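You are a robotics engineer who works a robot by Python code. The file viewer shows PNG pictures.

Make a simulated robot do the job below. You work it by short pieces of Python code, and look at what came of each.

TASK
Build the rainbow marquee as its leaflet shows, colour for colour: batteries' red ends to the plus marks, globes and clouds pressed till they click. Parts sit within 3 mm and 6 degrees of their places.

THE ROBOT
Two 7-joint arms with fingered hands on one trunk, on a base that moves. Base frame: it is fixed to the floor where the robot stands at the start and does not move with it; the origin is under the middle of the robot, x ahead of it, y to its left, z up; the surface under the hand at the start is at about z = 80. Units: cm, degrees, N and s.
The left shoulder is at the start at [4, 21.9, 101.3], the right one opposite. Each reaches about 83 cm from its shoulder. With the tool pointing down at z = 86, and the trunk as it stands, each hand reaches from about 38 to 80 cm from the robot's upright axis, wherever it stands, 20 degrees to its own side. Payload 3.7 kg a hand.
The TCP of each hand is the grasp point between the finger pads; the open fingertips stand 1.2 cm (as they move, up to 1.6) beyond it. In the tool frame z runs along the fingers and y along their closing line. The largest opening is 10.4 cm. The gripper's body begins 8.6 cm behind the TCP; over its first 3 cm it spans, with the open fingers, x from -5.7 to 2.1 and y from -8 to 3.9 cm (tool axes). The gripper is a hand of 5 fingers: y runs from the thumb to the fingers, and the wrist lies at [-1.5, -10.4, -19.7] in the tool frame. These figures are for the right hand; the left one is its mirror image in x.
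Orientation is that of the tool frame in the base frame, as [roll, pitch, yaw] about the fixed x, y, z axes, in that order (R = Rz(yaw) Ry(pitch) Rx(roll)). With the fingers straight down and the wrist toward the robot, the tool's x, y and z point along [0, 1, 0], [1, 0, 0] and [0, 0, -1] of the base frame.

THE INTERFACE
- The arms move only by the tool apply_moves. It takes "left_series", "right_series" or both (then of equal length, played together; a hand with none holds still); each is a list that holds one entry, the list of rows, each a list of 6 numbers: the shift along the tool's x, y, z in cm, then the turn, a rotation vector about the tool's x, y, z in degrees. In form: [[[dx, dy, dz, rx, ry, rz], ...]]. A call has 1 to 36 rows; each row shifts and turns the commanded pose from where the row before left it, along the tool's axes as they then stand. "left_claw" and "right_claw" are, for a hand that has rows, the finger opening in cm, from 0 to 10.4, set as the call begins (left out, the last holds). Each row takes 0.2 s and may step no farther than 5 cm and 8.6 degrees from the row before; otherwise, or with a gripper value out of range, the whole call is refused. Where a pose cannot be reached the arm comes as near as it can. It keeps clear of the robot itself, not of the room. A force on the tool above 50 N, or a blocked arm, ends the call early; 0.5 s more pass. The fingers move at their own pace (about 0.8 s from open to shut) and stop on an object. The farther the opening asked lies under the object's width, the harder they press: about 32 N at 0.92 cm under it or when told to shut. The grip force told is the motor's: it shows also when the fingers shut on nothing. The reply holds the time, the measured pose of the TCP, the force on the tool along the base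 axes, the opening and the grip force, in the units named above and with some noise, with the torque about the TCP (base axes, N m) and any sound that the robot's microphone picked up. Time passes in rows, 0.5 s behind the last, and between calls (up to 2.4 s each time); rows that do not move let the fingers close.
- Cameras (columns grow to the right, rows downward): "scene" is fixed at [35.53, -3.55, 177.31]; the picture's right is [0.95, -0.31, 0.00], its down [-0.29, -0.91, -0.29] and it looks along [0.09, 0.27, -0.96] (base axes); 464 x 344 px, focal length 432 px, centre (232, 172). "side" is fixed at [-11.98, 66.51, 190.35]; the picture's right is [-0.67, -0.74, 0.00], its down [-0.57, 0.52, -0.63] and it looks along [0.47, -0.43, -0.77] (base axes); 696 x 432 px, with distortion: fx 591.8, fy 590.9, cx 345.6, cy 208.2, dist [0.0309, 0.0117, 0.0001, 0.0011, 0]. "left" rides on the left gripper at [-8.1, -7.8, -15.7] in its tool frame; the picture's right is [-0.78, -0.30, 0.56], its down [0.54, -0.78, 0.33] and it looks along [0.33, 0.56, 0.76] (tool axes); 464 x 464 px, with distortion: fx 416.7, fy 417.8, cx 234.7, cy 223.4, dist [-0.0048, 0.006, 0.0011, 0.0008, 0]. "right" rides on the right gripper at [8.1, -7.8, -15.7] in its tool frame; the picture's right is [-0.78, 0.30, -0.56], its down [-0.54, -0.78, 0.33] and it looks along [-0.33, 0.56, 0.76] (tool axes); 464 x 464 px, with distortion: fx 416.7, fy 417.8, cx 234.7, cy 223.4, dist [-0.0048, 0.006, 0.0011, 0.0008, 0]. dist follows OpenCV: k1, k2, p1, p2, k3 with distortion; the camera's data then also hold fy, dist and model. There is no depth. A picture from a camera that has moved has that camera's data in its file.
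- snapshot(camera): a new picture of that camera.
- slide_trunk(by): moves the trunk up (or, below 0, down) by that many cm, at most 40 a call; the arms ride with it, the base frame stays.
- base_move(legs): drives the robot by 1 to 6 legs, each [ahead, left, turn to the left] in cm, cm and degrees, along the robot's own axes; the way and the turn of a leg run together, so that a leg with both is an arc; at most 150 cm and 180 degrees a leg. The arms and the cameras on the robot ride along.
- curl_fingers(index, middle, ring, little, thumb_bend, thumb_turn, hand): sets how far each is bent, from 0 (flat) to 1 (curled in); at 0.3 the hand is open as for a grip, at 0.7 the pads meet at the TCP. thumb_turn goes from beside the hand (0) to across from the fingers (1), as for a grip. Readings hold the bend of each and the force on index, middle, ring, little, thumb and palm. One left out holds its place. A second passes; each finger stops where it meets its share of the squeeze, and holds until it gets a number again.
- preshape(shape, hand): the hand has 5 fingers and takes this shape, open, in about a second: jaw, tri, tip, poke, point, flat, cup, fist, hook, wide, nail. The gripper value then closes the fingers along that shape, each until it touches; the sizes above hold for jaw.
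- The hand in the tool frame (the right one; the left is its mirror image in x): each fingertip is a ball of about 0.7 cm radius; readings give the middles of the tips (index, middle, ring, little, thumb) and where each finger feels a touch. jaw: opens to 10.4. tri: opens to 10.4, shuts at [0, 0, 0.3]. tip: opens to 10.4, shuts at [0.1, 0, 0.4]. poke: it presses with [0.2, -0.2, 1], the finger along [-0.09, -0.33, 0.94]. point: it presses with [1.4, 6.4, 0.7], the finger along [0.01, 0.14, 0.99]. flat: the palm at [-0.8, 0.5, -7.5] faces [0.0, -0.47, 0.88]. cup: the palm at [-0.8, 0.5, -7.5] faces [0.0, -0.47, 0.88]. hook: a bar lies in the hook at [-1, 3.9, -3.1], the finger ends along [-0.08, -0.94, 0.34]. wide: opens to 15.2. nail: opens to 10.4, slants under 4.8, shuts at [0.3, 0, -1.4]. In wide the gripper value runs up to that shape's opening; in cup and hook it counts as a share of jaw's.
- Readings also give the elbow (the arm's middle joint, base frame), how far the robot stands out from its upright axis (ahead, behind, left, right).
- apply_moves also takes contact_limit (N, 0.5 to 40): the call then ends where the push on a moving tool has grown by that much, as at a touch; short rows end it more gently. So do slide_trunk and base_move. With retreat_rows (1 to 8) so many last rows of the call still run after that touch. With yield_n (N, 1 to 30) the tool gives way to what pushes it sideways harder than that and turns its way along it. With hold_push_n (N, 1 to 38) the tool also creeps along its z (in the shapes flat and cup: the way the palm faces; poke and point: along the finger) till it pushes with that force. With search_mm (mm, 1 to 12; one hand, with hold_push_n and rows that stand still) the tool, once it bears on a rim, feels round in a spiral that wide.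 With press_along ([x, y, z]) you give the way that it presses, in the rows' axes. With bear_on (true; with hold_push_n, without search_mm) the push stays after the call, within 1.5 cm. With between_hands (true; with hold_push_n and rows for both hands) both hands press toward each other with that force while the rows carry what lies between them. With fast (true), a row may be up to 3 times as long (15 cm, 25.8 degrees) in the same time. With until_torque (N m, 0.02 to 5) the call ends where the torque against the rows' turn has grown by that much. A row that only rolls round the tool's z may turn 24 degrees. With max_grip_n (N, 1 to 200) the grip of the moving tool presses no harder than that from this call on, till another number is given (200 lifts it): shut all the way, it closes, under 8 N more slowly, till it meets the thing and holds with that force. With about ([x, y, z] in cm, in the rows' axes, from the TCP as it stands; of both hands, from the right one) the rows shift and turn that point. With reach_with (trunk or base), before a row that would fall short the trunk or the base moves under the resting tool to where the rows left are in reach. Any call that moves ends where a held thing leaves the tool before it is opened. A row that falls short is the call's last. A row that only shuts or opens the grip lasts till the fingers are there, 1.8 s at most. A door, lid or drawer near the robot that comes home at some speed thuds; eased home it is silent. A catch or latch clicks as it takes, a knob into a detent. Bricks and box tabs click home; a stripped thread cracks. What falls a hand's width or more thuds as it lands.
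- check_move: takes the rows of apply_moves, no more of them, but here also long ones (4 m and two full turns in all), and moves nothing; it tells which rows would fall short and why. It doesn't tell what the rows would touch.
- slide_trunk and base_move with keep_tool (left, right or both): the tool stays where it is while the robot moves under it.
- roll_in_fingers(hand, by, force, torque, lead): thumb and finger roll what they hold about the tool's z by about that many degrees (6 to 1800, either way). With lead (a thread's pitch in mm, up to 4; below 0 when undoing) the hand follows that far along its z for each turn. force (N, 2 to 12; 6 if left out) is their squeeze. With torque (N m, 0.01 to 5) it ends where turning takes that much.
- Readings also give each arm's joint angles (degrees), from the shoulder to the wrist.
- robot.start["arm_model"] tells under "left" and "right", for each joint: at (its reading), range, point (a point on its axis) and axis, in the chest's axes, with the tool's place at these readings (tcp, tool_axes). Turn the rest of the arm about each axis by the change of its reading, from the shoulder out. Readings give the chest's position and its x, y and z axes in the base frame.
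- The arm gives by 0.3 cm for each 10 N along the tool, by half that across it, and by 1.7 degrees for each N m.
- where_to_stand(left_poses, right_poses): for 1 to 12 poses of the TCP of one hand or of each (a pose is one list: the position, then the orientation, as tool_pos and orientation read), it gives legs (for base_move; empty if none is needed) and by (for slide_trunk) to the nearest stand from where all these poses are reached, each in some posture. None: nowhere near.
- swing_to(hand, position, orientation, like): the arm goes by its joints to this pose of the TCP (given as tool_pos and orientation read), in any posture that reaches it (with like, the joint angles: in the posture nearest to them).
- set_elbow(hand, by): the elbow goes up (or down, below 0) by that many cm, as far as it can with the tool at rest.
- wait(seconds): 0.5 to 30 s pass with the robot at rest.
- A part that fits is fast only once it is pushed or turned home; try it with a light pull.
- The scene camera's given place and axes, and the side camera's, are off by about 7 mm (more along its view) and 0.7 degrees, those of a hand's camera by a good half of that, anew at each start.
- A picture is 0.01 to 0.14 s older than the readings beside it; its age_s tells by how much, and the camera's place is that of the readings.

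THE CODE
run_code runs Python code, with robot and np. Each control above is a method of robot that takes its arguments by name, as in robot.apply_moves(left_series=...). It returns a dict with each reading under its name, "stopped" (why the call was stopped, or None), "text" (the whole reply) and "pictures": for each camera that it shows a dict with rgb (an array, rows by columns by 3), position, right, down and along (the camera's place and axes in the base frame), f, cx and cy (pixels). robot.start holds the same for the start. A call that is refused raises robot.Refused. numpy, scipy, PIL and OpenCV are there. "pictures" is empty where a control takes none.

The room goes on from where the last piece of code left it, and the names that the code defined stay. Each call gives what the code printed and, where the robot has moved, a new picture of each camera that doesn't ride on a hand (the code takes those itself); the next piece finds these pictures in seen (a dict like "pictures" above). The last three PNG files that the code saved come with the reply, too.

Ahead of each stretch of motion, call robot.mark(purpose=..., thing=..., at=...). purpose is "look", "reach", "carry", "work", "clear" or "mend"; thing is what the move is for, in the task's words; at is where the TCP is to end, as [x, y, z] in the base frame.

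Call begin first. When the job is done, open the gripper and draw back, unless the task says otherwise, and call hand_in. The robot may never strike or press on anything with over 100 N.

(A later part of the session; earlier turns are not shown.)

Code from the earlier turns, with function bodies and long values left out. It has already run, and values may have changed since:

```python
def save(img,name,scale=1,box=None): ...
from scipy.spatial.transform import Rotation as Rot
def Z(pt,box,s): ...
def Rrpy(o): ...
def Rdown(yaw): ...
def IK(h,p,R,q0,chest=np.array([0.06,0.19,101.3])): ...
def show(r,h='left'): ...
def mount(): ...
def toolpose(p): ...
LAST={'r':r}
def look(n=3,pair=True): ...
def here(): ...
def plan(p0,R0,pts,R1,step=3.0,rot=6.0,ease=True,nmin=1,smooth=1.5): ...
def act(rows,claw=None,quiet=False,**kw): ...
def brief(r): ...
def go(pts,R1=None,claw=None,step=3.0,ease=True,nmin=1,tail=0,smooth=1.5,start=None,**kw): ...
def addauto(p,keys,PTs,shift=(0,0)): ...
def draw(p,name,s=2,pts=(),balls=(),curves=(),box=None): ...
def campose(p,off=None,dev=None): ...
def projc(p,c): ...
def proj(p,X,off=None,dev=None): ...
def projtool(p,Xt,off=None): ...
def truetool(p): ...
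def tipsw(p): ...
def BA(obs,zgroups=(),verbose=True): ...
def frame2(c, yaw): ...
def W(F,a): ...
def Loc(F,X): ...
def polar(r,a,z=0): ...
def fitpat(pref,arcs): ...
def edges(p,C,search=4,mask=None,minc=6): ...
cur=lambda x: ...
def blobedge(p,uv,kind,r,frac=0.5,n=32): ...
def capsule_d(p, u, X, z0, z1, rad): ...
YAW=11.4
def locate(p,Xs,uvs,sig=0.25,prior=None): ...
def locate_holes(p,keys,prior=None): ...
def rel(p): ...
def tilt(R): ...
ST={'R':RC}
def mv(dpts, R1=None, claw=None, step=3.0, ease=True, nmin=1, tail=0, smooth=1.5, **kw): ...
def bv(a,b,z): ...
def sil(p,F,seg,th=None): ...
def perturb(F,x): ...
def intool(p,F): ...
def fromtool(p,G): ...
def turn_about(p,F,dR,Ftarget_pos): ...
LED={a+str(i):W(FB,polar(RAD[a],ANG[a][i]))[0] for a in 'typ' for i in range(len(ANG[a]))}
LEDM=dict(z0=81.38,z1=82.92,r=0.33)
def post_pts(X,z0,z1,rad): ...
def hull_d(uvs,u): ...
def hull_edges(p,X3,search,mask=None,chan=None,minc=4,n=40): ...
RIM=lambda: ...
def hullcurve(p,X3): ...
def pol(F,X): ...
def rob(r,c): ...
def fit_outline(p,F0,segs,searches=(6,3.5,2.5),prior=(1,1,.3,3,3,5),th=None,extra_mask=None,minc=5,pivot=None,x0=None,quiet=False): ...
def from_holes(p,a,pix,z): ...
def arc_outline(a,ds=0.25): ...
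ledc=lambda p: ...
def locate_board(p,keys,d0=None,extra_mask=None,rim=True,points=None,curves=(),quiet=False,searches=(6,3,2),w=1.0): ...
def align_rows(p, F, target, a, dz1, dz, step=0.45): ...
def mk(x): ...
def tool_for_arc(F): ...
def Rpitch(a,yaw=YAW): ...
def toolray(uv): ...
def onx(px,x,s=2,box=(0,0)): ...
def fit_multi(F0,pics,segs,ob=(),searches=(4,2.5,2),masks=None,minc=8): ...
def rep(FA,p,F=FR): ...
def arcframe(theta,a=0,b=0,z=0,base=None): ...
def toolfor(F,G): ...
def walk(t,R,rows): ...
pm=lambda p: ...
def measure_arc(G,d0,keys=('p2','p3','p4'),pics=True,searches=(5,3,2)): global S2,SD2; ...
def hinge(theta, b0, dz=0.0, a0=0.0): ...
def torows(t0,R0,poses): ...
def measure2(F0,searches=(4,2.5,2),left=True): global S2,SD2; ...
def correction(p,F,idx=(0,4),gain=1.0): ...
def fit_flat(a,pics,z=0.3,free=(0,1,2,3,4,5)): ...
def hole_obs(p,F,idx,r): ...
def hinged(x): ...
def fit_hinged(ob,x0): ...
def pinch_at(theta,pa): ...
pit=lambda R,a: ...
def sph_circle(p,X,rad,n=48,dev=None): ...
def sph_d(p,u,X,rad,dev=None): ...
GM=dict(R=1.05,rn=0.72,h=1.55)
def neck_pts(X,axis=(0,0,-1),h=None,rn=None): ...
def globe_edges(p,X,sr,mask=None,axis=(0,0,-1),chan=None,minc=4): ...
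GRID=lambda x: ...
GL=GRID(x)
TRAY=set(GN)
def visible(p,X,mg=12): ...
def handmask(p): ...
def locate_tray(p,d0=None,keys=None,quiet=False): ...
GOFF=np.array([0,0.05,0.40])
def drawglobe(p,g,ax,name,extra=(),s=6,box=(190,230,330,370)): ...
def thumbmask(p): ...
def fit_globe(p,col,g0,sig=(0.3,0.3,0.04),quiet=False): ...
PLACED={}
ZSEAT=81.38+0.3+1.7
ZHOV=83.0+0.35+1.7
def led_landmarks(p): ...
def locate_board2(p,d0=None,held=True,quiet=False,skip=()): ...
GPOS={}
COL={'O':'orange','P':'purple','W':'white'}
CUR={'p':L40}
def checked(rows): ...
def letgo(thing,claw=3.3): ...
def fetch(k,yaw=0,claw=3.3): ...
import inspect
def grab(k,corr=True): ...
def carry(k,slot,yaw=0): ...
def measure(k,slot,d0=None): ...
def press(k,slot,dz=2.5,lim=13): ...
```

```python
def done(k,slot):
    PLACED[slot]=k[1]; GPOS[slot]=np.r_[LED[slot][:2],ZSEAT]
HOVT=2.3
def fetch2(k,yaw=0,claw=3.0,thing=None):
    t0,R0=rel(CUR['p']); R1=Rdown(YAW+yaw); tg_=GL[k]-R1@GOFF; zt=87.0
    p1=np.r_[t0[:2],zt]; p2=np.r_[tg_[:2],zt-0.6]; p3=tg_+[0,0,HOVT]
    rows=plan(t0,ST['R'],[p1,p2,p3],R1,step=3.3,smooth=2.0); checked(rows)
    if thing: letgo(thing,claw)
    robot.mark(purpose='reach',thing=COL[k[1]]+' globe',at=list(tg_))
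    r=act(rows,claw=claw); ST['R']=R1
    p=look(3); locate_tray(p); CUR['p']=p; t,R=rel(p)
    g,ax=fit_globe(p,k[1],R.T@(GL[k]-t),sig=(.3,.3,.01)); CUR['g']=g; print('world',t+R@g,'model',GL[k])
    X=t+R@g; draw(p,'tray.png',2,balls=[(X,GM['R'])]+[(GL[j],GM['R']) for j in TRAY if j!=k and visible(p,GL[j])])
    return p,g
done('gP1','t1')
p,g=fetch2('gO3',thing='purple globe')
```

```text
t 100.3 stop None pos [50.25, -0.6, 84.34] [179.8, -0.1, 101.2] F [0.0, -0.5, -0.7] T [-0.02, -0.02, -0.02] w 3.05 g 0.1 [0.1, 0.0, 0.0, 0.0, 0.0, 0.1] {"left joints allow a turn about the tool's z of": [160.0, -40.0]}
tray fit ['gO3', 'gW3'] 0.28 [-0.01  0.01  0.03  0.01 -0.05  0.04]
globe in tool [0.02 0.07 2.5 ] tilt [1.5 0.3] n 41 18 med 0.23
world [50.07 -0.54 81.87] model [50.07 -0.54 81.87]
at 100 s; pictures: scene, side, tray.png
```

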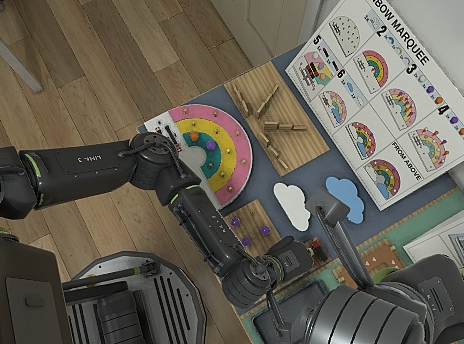

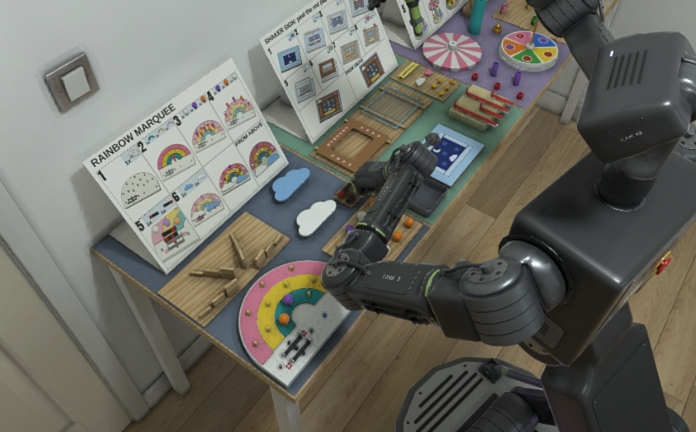

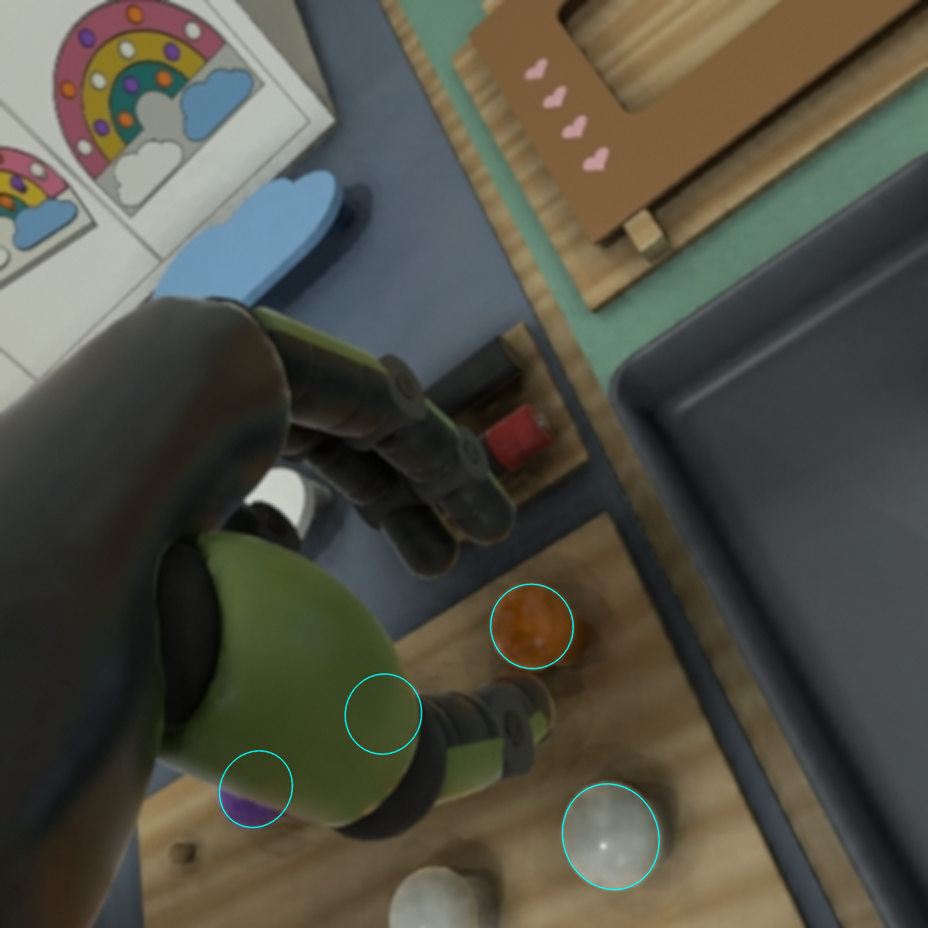

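```python
def grab2(k):
    p=CUR['p']; t,R=rel(p); d=R@(CUR['g']-GOFF)
    r=mv(d,step=1.2,quiet=True,tail=0)
    p=look(2); locate_tray(p,CUR['p']['dev'],quiet=True); t,R=rel(p)
    g,ax=fit_globe(p,k[1],R.T@(GL[k]-t),sig=(.3,.3,.01)); CUR['p']=p; CUR['g']=g
    e=g-GOFF
    if abs(e[0])>0.3 or abs(e[1])>0.35 or abs(e[2])>0.25 or r['stopped']:
        print('off',e,r['stopped']); save(p['rgb'],'cur.png',2); return False
    r=act([[0.]*6]*3,claw=0,max_grip_n=14); TRAY.discard(k)
    p=look(3); locate_tray(p,CUR['p']['dev'],quiet=True); CUR['p']=p
    g,ax=fit_globe(p,k[1],np.array([0,0.07,0.34]),sig=(.3,.3,.05)); CUR['g']=g; CUR['ax']=ax
    ok=abs(g[0])<0.3 and abs(g[1])<0.4 and np.degrees(np.hypot(*ax[:2]))<5 and 0.9<r['left_opening']<1.6
    if not ok: save(p['rgb'],'cur.png',2)
    return ok
print([k for k in LAST['r'].keys()])
```

```text
['stopped', 'text', 'time_s', 'left_tool_pos', 'left_orientation', 'left_ft_force', 'left_wrist_torque', 'left_width', 'left_grip_force', 'left_shape', 'left_bend', 'left_finger forces', 'left_fingertips', 'left_joint angles', 'left_elbow', 'right_tool_pos', 'right_orientation', 'right_ft_force', 'right_wrist_torque', 'right_width', 'right_grip_force', 'right_shape', 'right_bend', 'right_finger forces', 'right_fingertips', 'right_joint angles', 'right_elbow', "left joints allow a turn about the tool's z of", 'trunk travel left (down, up)', 'robot x, y, heading', 'stands out', 'chest position', 'chest axes', 'pictures']
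at 100 s; pictures: none, as the robot has not moved
```

```python
src=inspect.getsource(grab2).replace("left_opening","left_width"); exec(src)
if grab2('gO3'): p=carry('gO3','t2')
```

```text
globe in tool [-0.07  0.12  0.55] tilt [-0.9 -0.3] n 41 21 med 0.32
t 102.9 stop None pos [50.01, -0.51, 82.34] [179.8, -0.1, 101.2] F [0.6, -0.3, 0.6] T [-0.01, 0.0, -0.01] w 1.35 g 9.7 [5.1, 3.1, 0.1, 0.0, 8.4, 0.1] {'left_mean force': [-0.25, -0.06, 0.07], 'left_touch': [[-0.76, 1.05, 0.28], [0.51, 0.83, 0.33], None, None, [-0.09, -0.83, 0.39]], "left joints allow a turn about the tool's z of": [160.0, -90.0]}
globe in tool [-0.22  0.22  0.33] tilt [ 3.2 -2.7] n 35 15 med 0.32
t 107.2 stop None pos [40.9, 27.85, 85.29] [179.8, 0.0, 101.2] F [-0.4, -0.7, -0.2] T [-0.01, 0.01, 0.01] w 1.27 g 9.6 [5.4, 2.2, 0.1, 0.1, 7.8, 0.1] {'left_touch': [[-0.81, 1.11, 0.31], [0.6, 0.75, 0.33], None, None, [-0.08, -0.86, 0.28]], "left joints allow a turn about the tool's z of": [240.0, -100.0]}
board fit ['y3', 'p3', 'p4'] [] 59 med 0.19 dev [-0.03  0.01  0.02 -0.15 -0.05  0.25]
globe in tool [-0.22  0.24  0.32] tilt [ 1.1 -1.4] n 34 15 med 0.34
centre [41.19 27.66 85.08] mouth [41.15 27.68 83.38] err centre [0.22 0.12] err mouth [0.18 0.14]
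at 107 s; pictures: scene, side, hov.png
```

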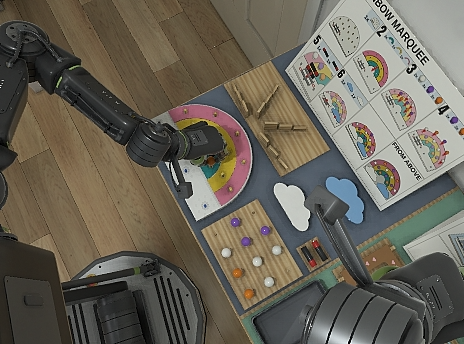

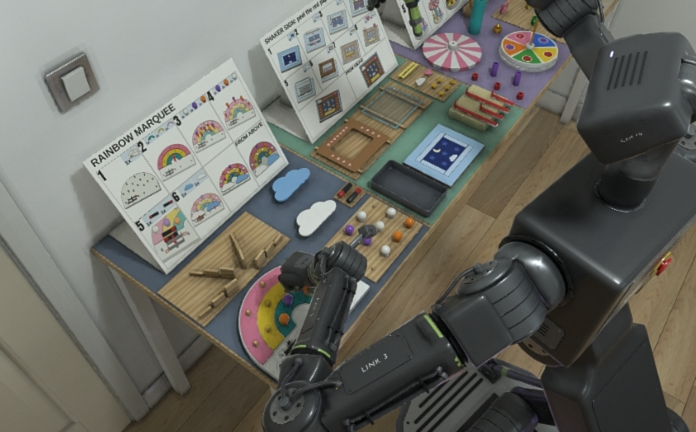

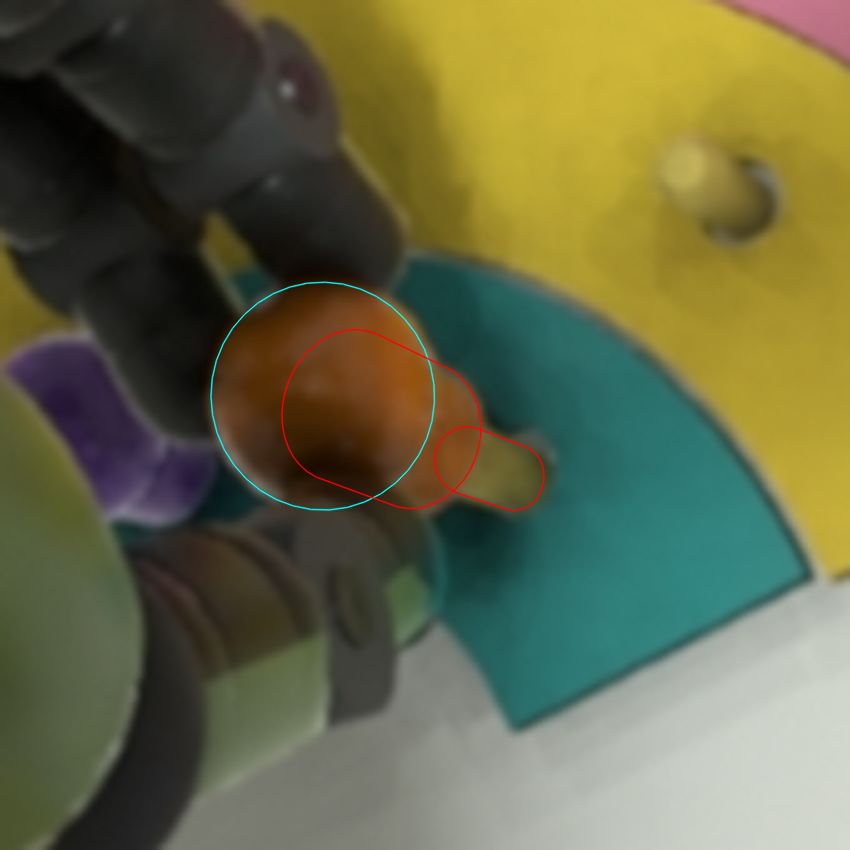

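```python
r=press('gO3','t2')
```

```text
t 109.3 stop stopped in row 7 (left hand): the force on the tool changed by as much as was asked; the commanded pose now lies on the row's line, as far along as the tool got pos [40.81, 27.56, 83.66] [179.3, 0.3, 101.4] F [-2.7, 0.5, 2.9] T [-0.04, 0.03, 0.0] w 1.15 g 14.5 [7.8, 3.3, 0.0, 0.0, 12.9, 0.0] {'left_touch': [[-0.67, 1.07, 0.32], [0.68, 0.55, 0.15], None, None, [-0.14, -0.89, 0.31]], "left joints allow a turn about the tool's z of": [240.0, -100.0], 'heard': 'snap', 'stopped in row 7 (left hand)': "the force on the tool changed by as much as was asked; the commanded pose now lies on the row's line, as far along as the tool got"}
heard snap
board fit ['y3', 'p3', 'p4'] [] 58 med 0.14 dev [-0.01 -0.04 -0.02 -0.23 -0.06  0.31]
globe in tool [-0.16  0.17  0.27] tilt [-0.4 -0.7] n 34 16 med 0.27
centre [40.93 27.51 83.44] err [-0.04 -0.03]
at 109 s; pictures: scene, side, seat.png
```

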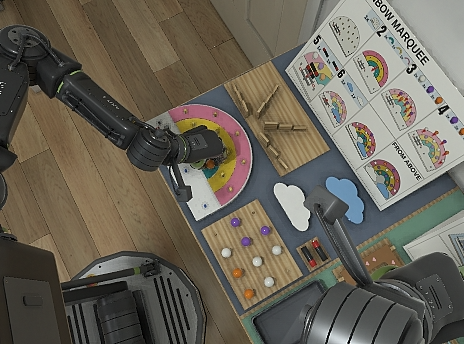

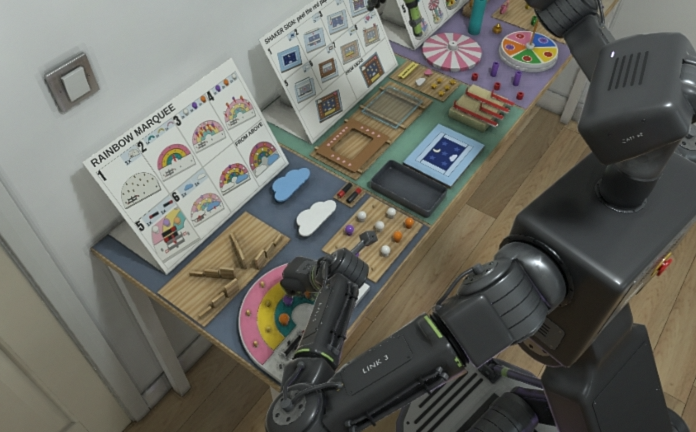

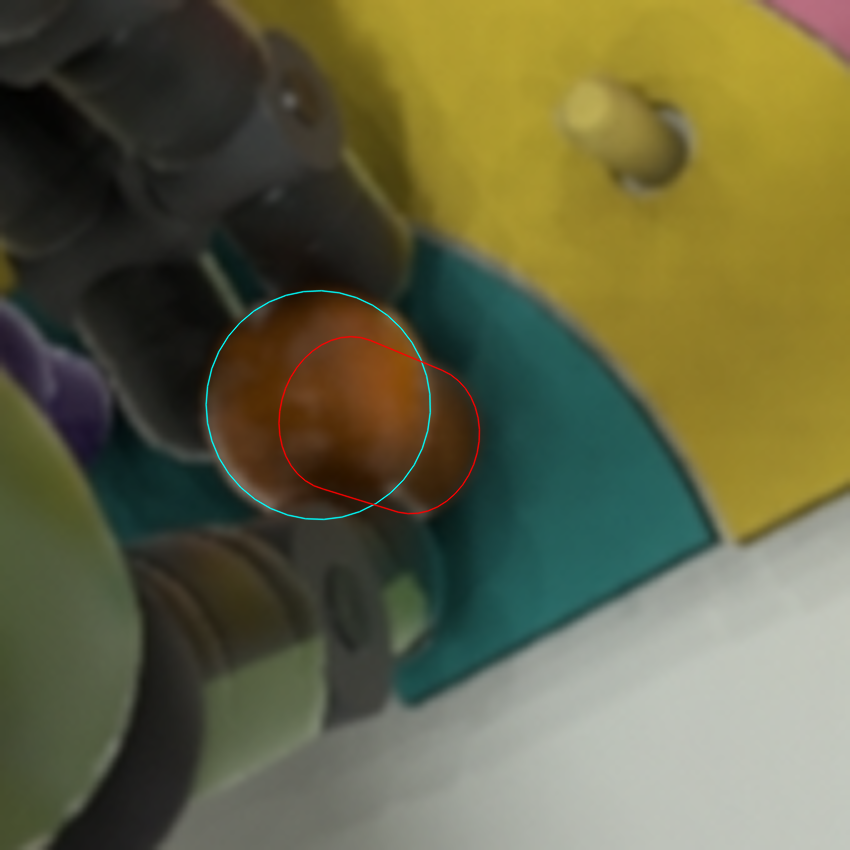

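```python
done('gO3','t2')
p,g=fetch2('gP0',thing='orange globe')
```

```text
t 113.1 stop None pos [42.02, 13.07, 84.61] [179.4, 0.1, 101.3] F [1.3, 0.5, 0.3] T [-0.06, 0.01, -0.03] w 3.02 g 0.1 [0.1, 0.0, 0.0, 0.0, 0.1, 0.1] {"left joints allow a turn about the tool's z of": [250.0, -80.0]}
tray fit ['gP3', 'gW1', 'gW0', 'gP0', 'gW2', 'gP2'] 0.3 [ 0.04  0.19  0.16  0.07 -0.03  0.03]
globe in tool [0.03 0.38 2.61] tilt [-0.8 -1.9] n 41 21 med 0.19
world [42.3  13.13 81.87] model [42.2  13.17 81.87]
at 113 s; pictures: scene, side, tray.png
```

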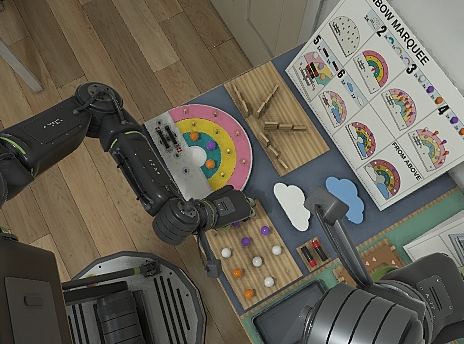

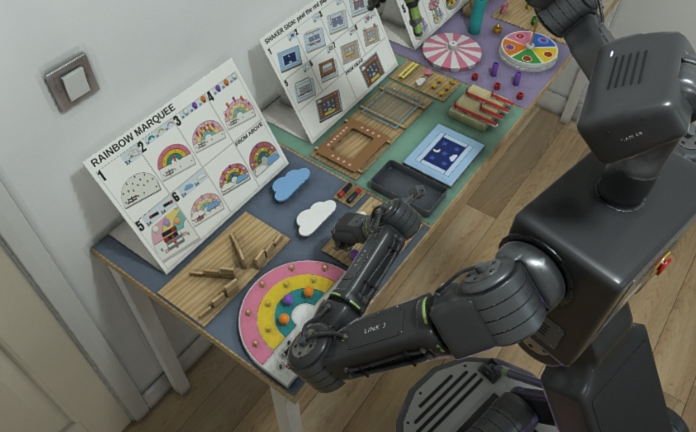

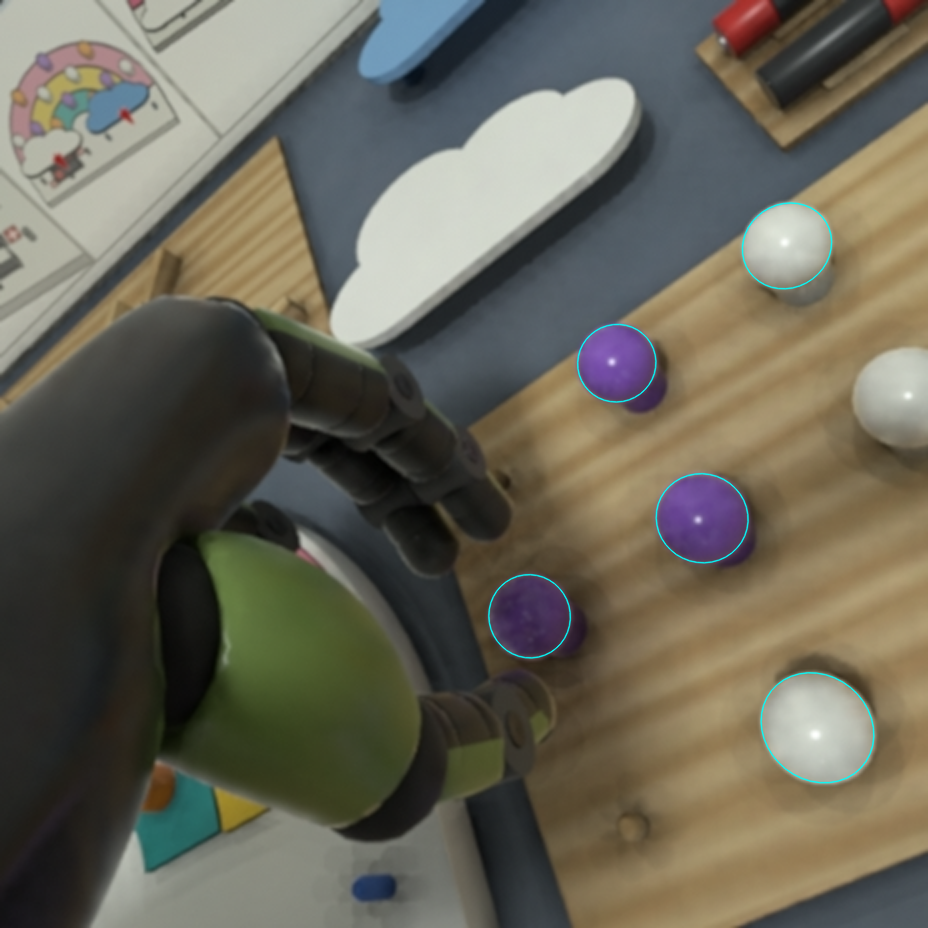

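```python
if grab2('gP0'): p=carry('gP0','y0')
```

```text
globe in tool [-0.14 -0.07  0.45] tilt [-1.2 -2.2] n 41 21 med 0.19
t 116.0 stop None pos [42.55, 13.26, 82.28] [179.4, 0.2, 101.3] F [-0.2, 0.0, -0.4] T [-0.01, 0.0, -0.01] w 0.86 g 11.0 [6.7, 3.6, 0.0, 0.0, 9.8, 0.1] {'left_mean force': [-0.16, 0.04, 0.27], 'left_touch': [[-0.76, 0.63, 0.43], [0.54, 0.26, 0.35], None, None, [-0.16, -1.29, 0.4]], "left joints allow a turn about the tool's z of": [250.0, -30.0]}
globe in tool [-0.19 -0.2   0.34] tilt [ 2.3 -1.3] n 33 15 med 0.25
at 116 s; pictures: scene, side, cur.png
```

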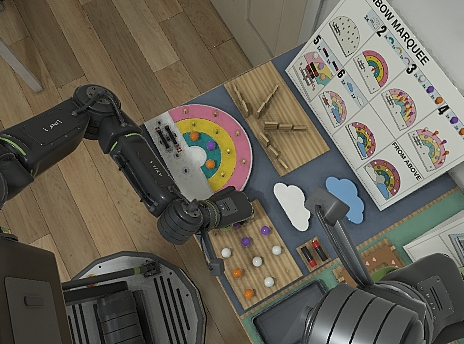

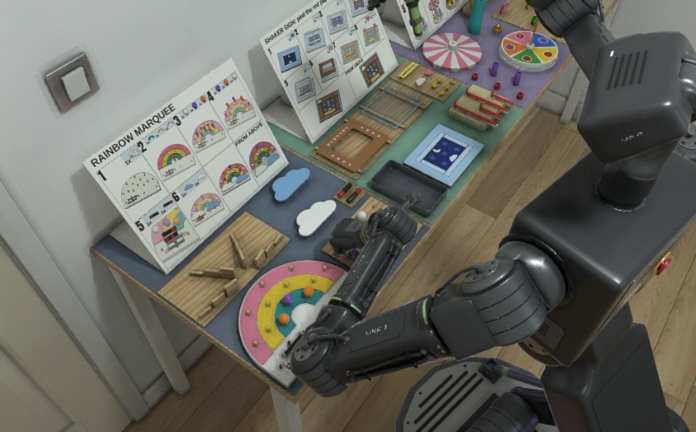

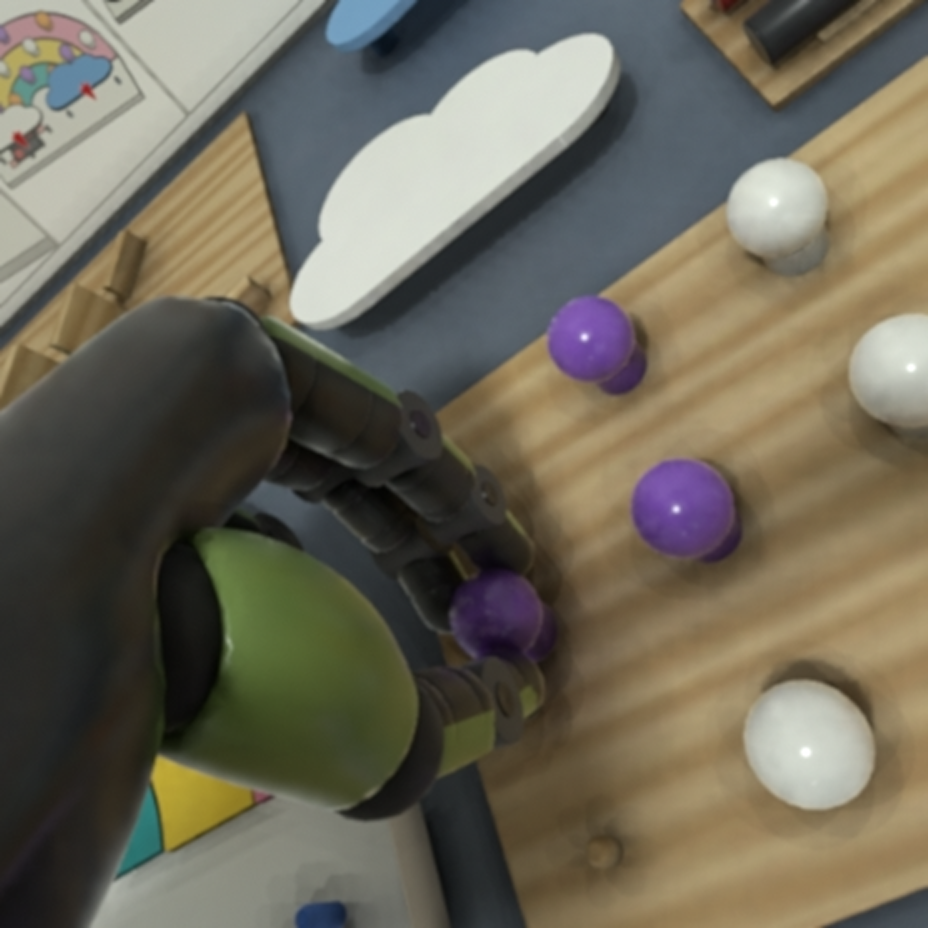

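```python
src=src.replace("0.9<r","0.6<r"); exec(src)
p=carry('gP0','y0')
```

```text
t 119.3 stop None pos [40.58, 39.08, 85.26] [179.4, 0.2, 101.3] F [-0.2, -0.5, -0.7] T [0.03, 0.01, -0.02] w 0.92 g 13.9 [10.4, 4.4, 0.0, 0.0, 13.5, 0.0] {'left_touch': [[-0.75, 0.61, 0.4], [0.65, 0.36, 0.28], None, None, [-0.02, -1.16, 0.27]], "left joints allow a turn about the tool's z of": [20.0, -120.0]}
board fit ['y1', 'y2', 'p1', 'p2'] ['t0', 't1'] 59 med 0.21 dev [-0.01  0.05 -0.05 -0.18  0.03  0.2 ]
globe in tool [-0.16 -0.18  0.32] tilt [ 2.8 -2.3] n 34 15 med 0.17
centre [40.3  38.94 84.89] mouth [40.24 39.   83.19] err centre [0.17 0.05] err mouth [0.1  0.12]
at 119 s; pictures: scene, side, hov.png
```

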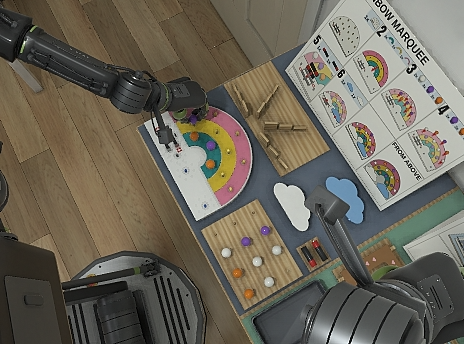

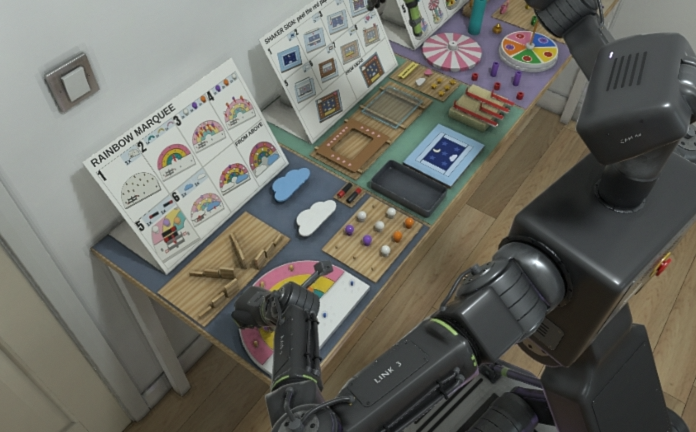

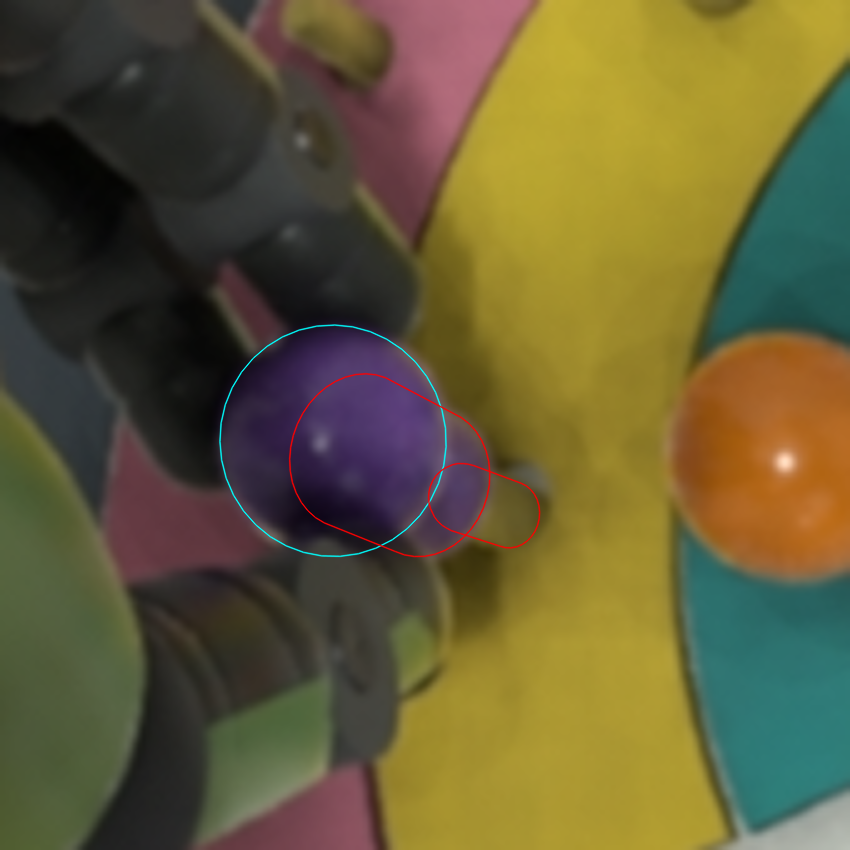

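```python
def seated(r,slot):
    X=CUR['Xs']; return r.get('heard') and 'snap' in str(r.get('heard')) and abs(X[2]-ZSEAT)<0.25 and np.linalg.norm(X[:2]-LED[slot][:2])<0.2
r=press('gP0','y0')
if seated(r,'y0'):
    done('gP0','y0'); p,g=fetch2('gW2',thing='purple globe')
```

```text
t 121.3 stop stopped in row 7 (left hand): the force on the tool changed by as much as was asked; the commanded pose now lies on the row's line, as far along as the tool got pos [40.53, 39.13, 83.69] [179.1, 0.3, 101.3] F [-2.3, -0.6, 3.5] T [-0.02, 0.03, -0.01] w 0.93 g 14.1 [10.0, 3.3, 0.1, 0.0, 14.2, 0.0] {'left_touch': [[-0.63, 0.48, 0.29], [0.54, 0.24, 0.29], None, None, [-0.04, -1.31, 0.29]], "left joints allow a turn about the tool's z of": [20.0, -120.0], 'heard': 'snap', 'stopped in row 7 (left hand)': "the force on the tool changed by as much as was asked; the commanded pose now lies on the row's line, as far along as the tool got"}
heard snap
board fit ['y1', 'y2', 'p1', 'p2'] ['t0', 't1'] 59 med 0.18 dev [ 0.    0.08  0.03 -0.24  0.06  0.28]
globe in tool [-0.13 -0.25  0.34] tilt [-0.2 -1.5] n 33 18 med 0.25
centre [40.17 38.93 83.33] err [0.03 0.05]
t 127.7 stop None pos [48.95, 4.33, 84.57] [179.1, 0.2, 101.3] F [1.0, -0.1, 0.1] T [0.0, 0.02, -0.03] w 3.09 g 0.2 [0.1, 0.0, 0.0, 0.1, 0.1, 0.0] {"left joints allow a turn about the tool's z of": [220.0, -100.0]}
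tray fit ['gW1', 'gW3', 'gW2'] 0.31 [-0.05  0.01 -0.16  0.05 -0.02  0.01]
globe in tool [-0.04  0.09  2.55] tilt [-1.1 -2.9] n 42 14 med 0.27
world [49.07  4.37 81.87] model [49.08  4.36 81.87]
at 128 s; pictures: scene, side, seat.png, tray.png
```

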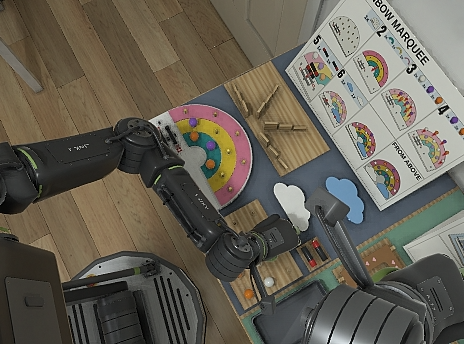

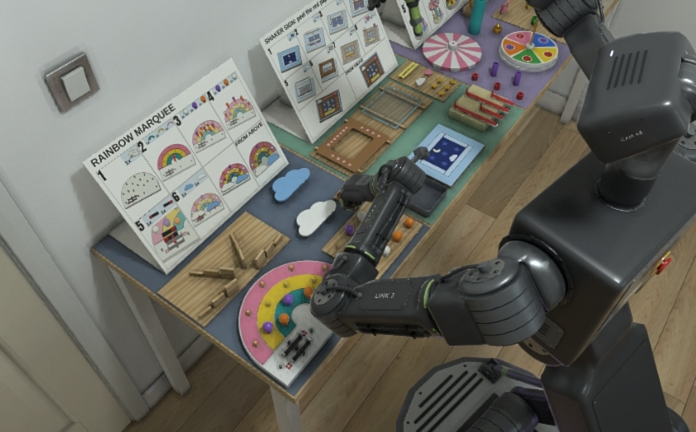

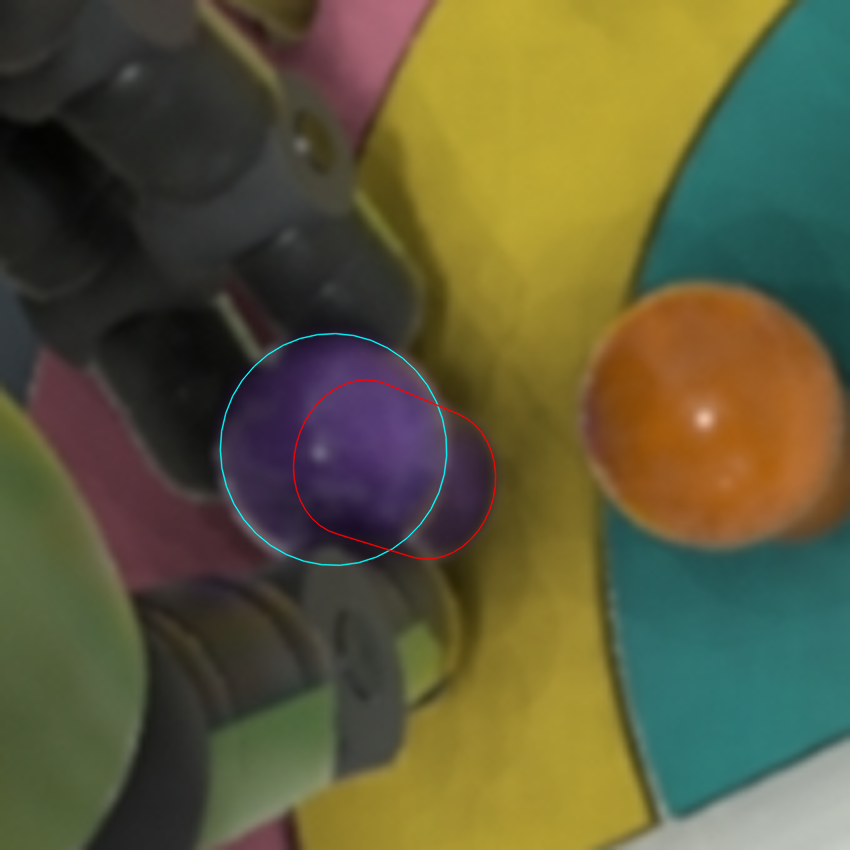

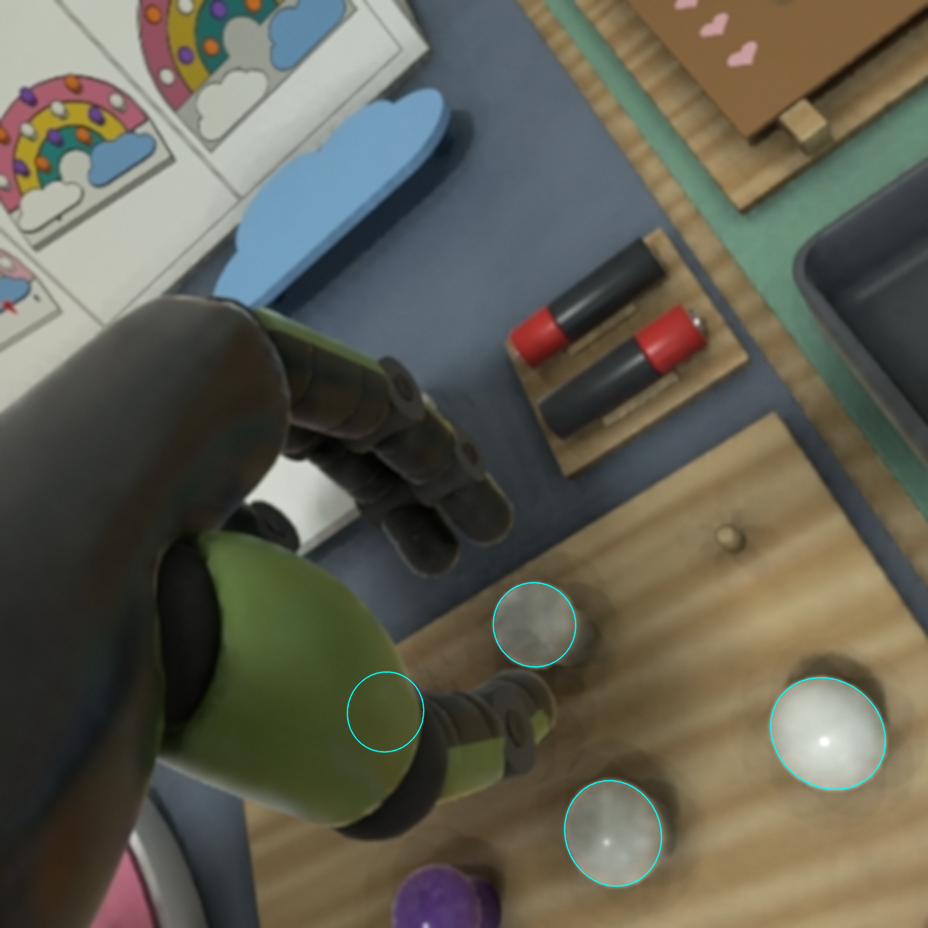

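```python
PICS={}
PICS['hW2']=CUR['p']
def sync():
    ST['R']=Rrpy(LAST['r']['left_orientation'])
def grab2(k):
    PICS['h'+k[1:]]=CUR['p']
    p=CUR['p']; t,R=rel(p); R1=Rdown(YAW+CUR.get('yaw',0)); d=t+R@CUR['g']-R1@GOFF-t
    if np.degrees(np.linalg.norm(Rot.from_matrix(Rrpy(LAST['r']['left_orientation']).T@ST['R']).as_rotvec()))>0.55: sync()
    r=mv(d,R1=R1,step=1.2,quiet=True,tail=0)
    p=look(2); locate_tray(p,CUR['p']['dev'],quiet=True); t,R=rel(p)
    g,ax=fit_globe(p,k[1],R.T@(GL[k]-t),sig=(.3,.3,.01)); CUR['p']=p; CUR['g']=g
    e=g-GOFF
    if abs(e[0])>0.3 or abs(e[1])>0.35 or abs(e[2])>0.25 or r['stopped']:
        print('off',e,r['stopped']); save(p['rgb'],'cur.png',2); return False
    return close2(k)
def close2(k):
    r=act([[0.]*6]*3,claw=0,max_grip_n=14); TRAY.discard(k)
    p=look(3)
    if any(visible(p,GL[j]) for j in TRAY):
        try: locate_tray(p,CUR['p']['dev'],quiet=True)
        except Exception as ex: p['dev']=CUR['p']['dev'].copy()
    else: p['dev']=CUR['p']['dev'].copy()
    CUR['p']=p; PICS['c'+k[1:]]=p
    g,ax=fit_globe(p,k[1],np.array([0,0.07,0.34]),sig=(.3,.3,.05)); CUR['g']=g; CUR['ax']=ax
    ok=abs(g[0])<0.35 and abs(g[1])<0.4 and np.degrees(np.hypot(*ax[:2]))<6 and 0.6<r['left_width']<1.7
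    if not ok: save(p['rgb'],'cur.png',2)
    return ok
if grab2('gW2'): p=carry('gW2','y1'); PICS['y1']=p
```

```text
globe in tool [-0.06  0.07  0.43] tilt [-2.  -1.9] n 42 21 med 0.28
t 130.4 stop None pos [49.03, 4.4, 82.53] [179.9, -0.3, 101.3] F [1.4, -0.5, -0.4] T [-0.06, 0.0, 0.04] w 1.18 g 10.2 [5.6, 2.6, 0.0, 0.0, 8.6, 0.0] {'left_mean force': [-0.13, -0.04, 0.25], 'left_touch': [[-0.78, 0.92, 0.42], [0.51, 0.8, 0.3], None, None, [-0.11, -0.93, 0.28]], "left joints allow a turn about the tool's z of": [210.0, -40.0]}
globe in tool [-0.17  0.1   0.33] tilt [ 0.9 -2.1] n 34 16 med 0.2
t 134.9 stop None pos [44.97, 35.39, 85.48] [180.0, -0.3, 101.3] F [0.7, -0.6, 0.5] T [-0.02, 0.01, 0.0] w 1.24 g 13.8 [9.4, 4.0, 0.1, 0.0, 13.0, 0.0] {'left_touch': [[-0.72, 1.01, 0.4], [0.46, 0.86, 0.4], None, None, [-0.08, -0.92, 0.16]], "left joints allow a turn about the tool's z of": [210.0, -120.0]}
board fit ['y2', 'p1', 'p2', 'p3'] ['t0', 't1', 'y0'] 46 med 0.32 dev [ 0.03 -0.09 -0.04 -0.08 -0.21  0.3 ]
globe in tool [-0.2   0.11  0.32] tilt [ 0.  -2.1] n 33 17 med 0.16
centre [45.09 35.29 85.23] mouth [45.03 35.28 83.53] err centre [ 0.24 -0.09] err mouth [ 0.18 -0.1 ]
at 135 s; pictures: scene, side, hov.png
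```

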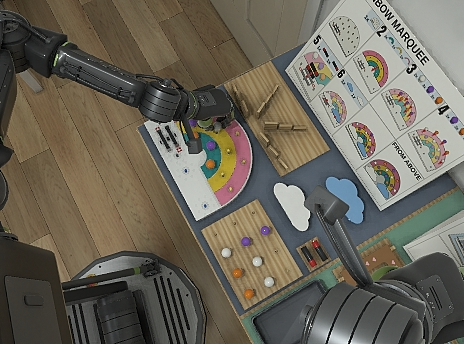

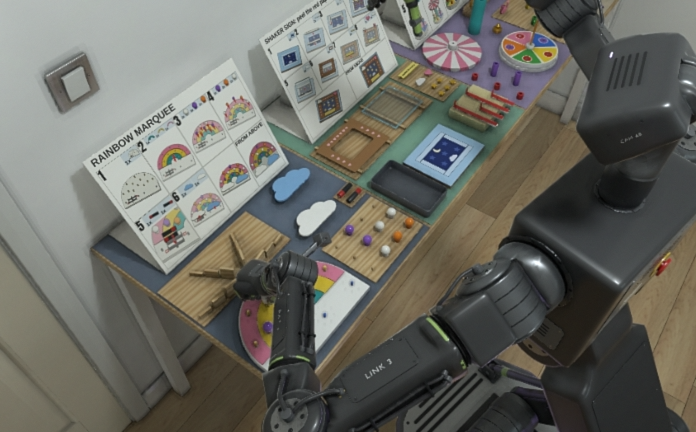

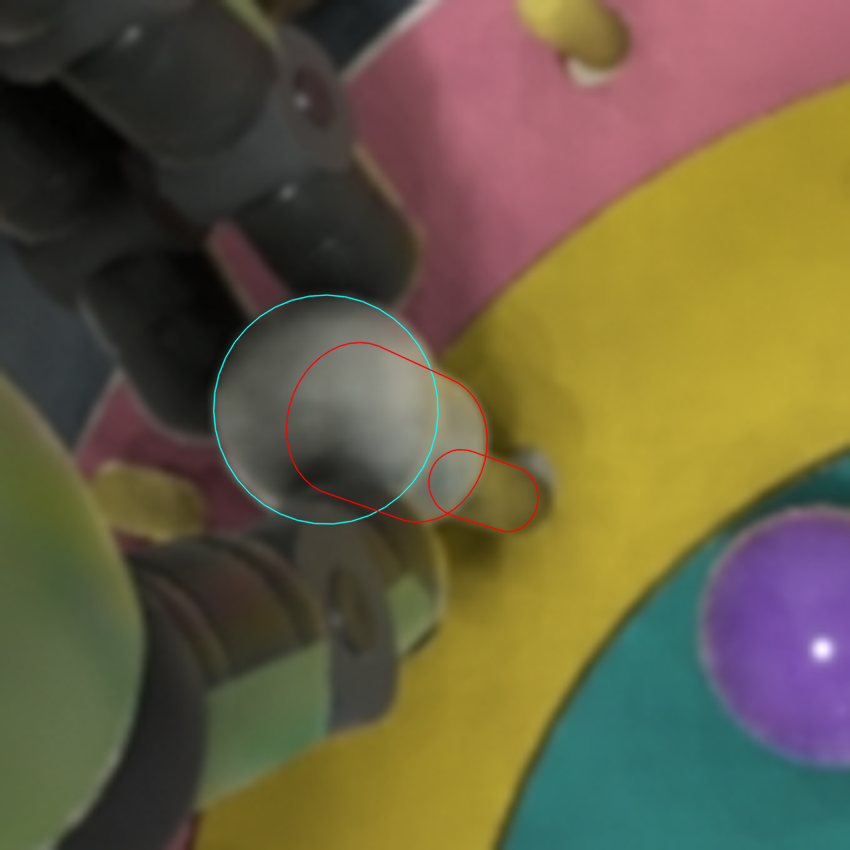

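```python
r=press('gW2','y1')
if seated(r,'y1'):
    done('gW2','y1'); p,g=fetch2('gW1',thing='white globe')
```

```text
t 136.9 stop stopped in row 7 (left hand): the force on the tool changed by as much as was asked; the commanded pose now lies on the row's line, as far along as the tool got pos [44.81, 35.34, 83.85] [179.5, 0.0, 101.1] F [-1.9, -2.3, 3.9] T [-0.04, 0.02, -0.01] w 1.16 g 14.3 [11.0, 4.0, 0.0, 0.1, 13.9, 0.1] {'left_touch': [[-0.59, 0.78, 0.29], [0.47, 0.64, 0.33], None, None, [-0.09, -1.13, 0.26]], "left joints allow a turn about the tool's z of": [210.0, -120.0], 'heard': 'snap', 'stopped in row 7 (left hand)': "the force on the tool changed by as much as was asked; the commanded pose now lies on the row's line, as far along as the tool got"}
heard snap
board fit ['y2', 'p1', 'p2', 'p3'] ['t0', 't1', 'y0'] 44 med 0.19 dev [ 0.02  0.09  0.05 -0.11 -0.3   0.38]
globe in tool [-0.15 -0.05  0.28] tilt [-1.5 -0.5] n 32 18 med 0.15
centre [44.76 35.28 83.54] err [-0.09 -0.1 ]
t 142.7 stop None pos [44.0, 3.39, 84.2] [179.5, -0.1, 101.2] F [0.2, -0.6, 0.0] T [-0.01, 0.0, 0.01] w 3.07 g 0.0 [0.0, 0.0, 0.0, 0.0, 0.0, 0.0] {"left joints allow a turn about the tool's z of": [250.0, -20.0]}
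tray fit ['gW1', 'gW3', 'gO1', 'gO2'] 0.36 [-0.1   0.12 -0.07 -0.01  0.13  0.  ]
globe in tool [-0.11  0.25  2.28] tilt [-0.7 -3.3] n 41 13 med 0.31
world [44.2   3.39 81.87] model [44.18  3.37 81.87]
at 143 s; pictures: scene, side, seat.png, tray.png
```

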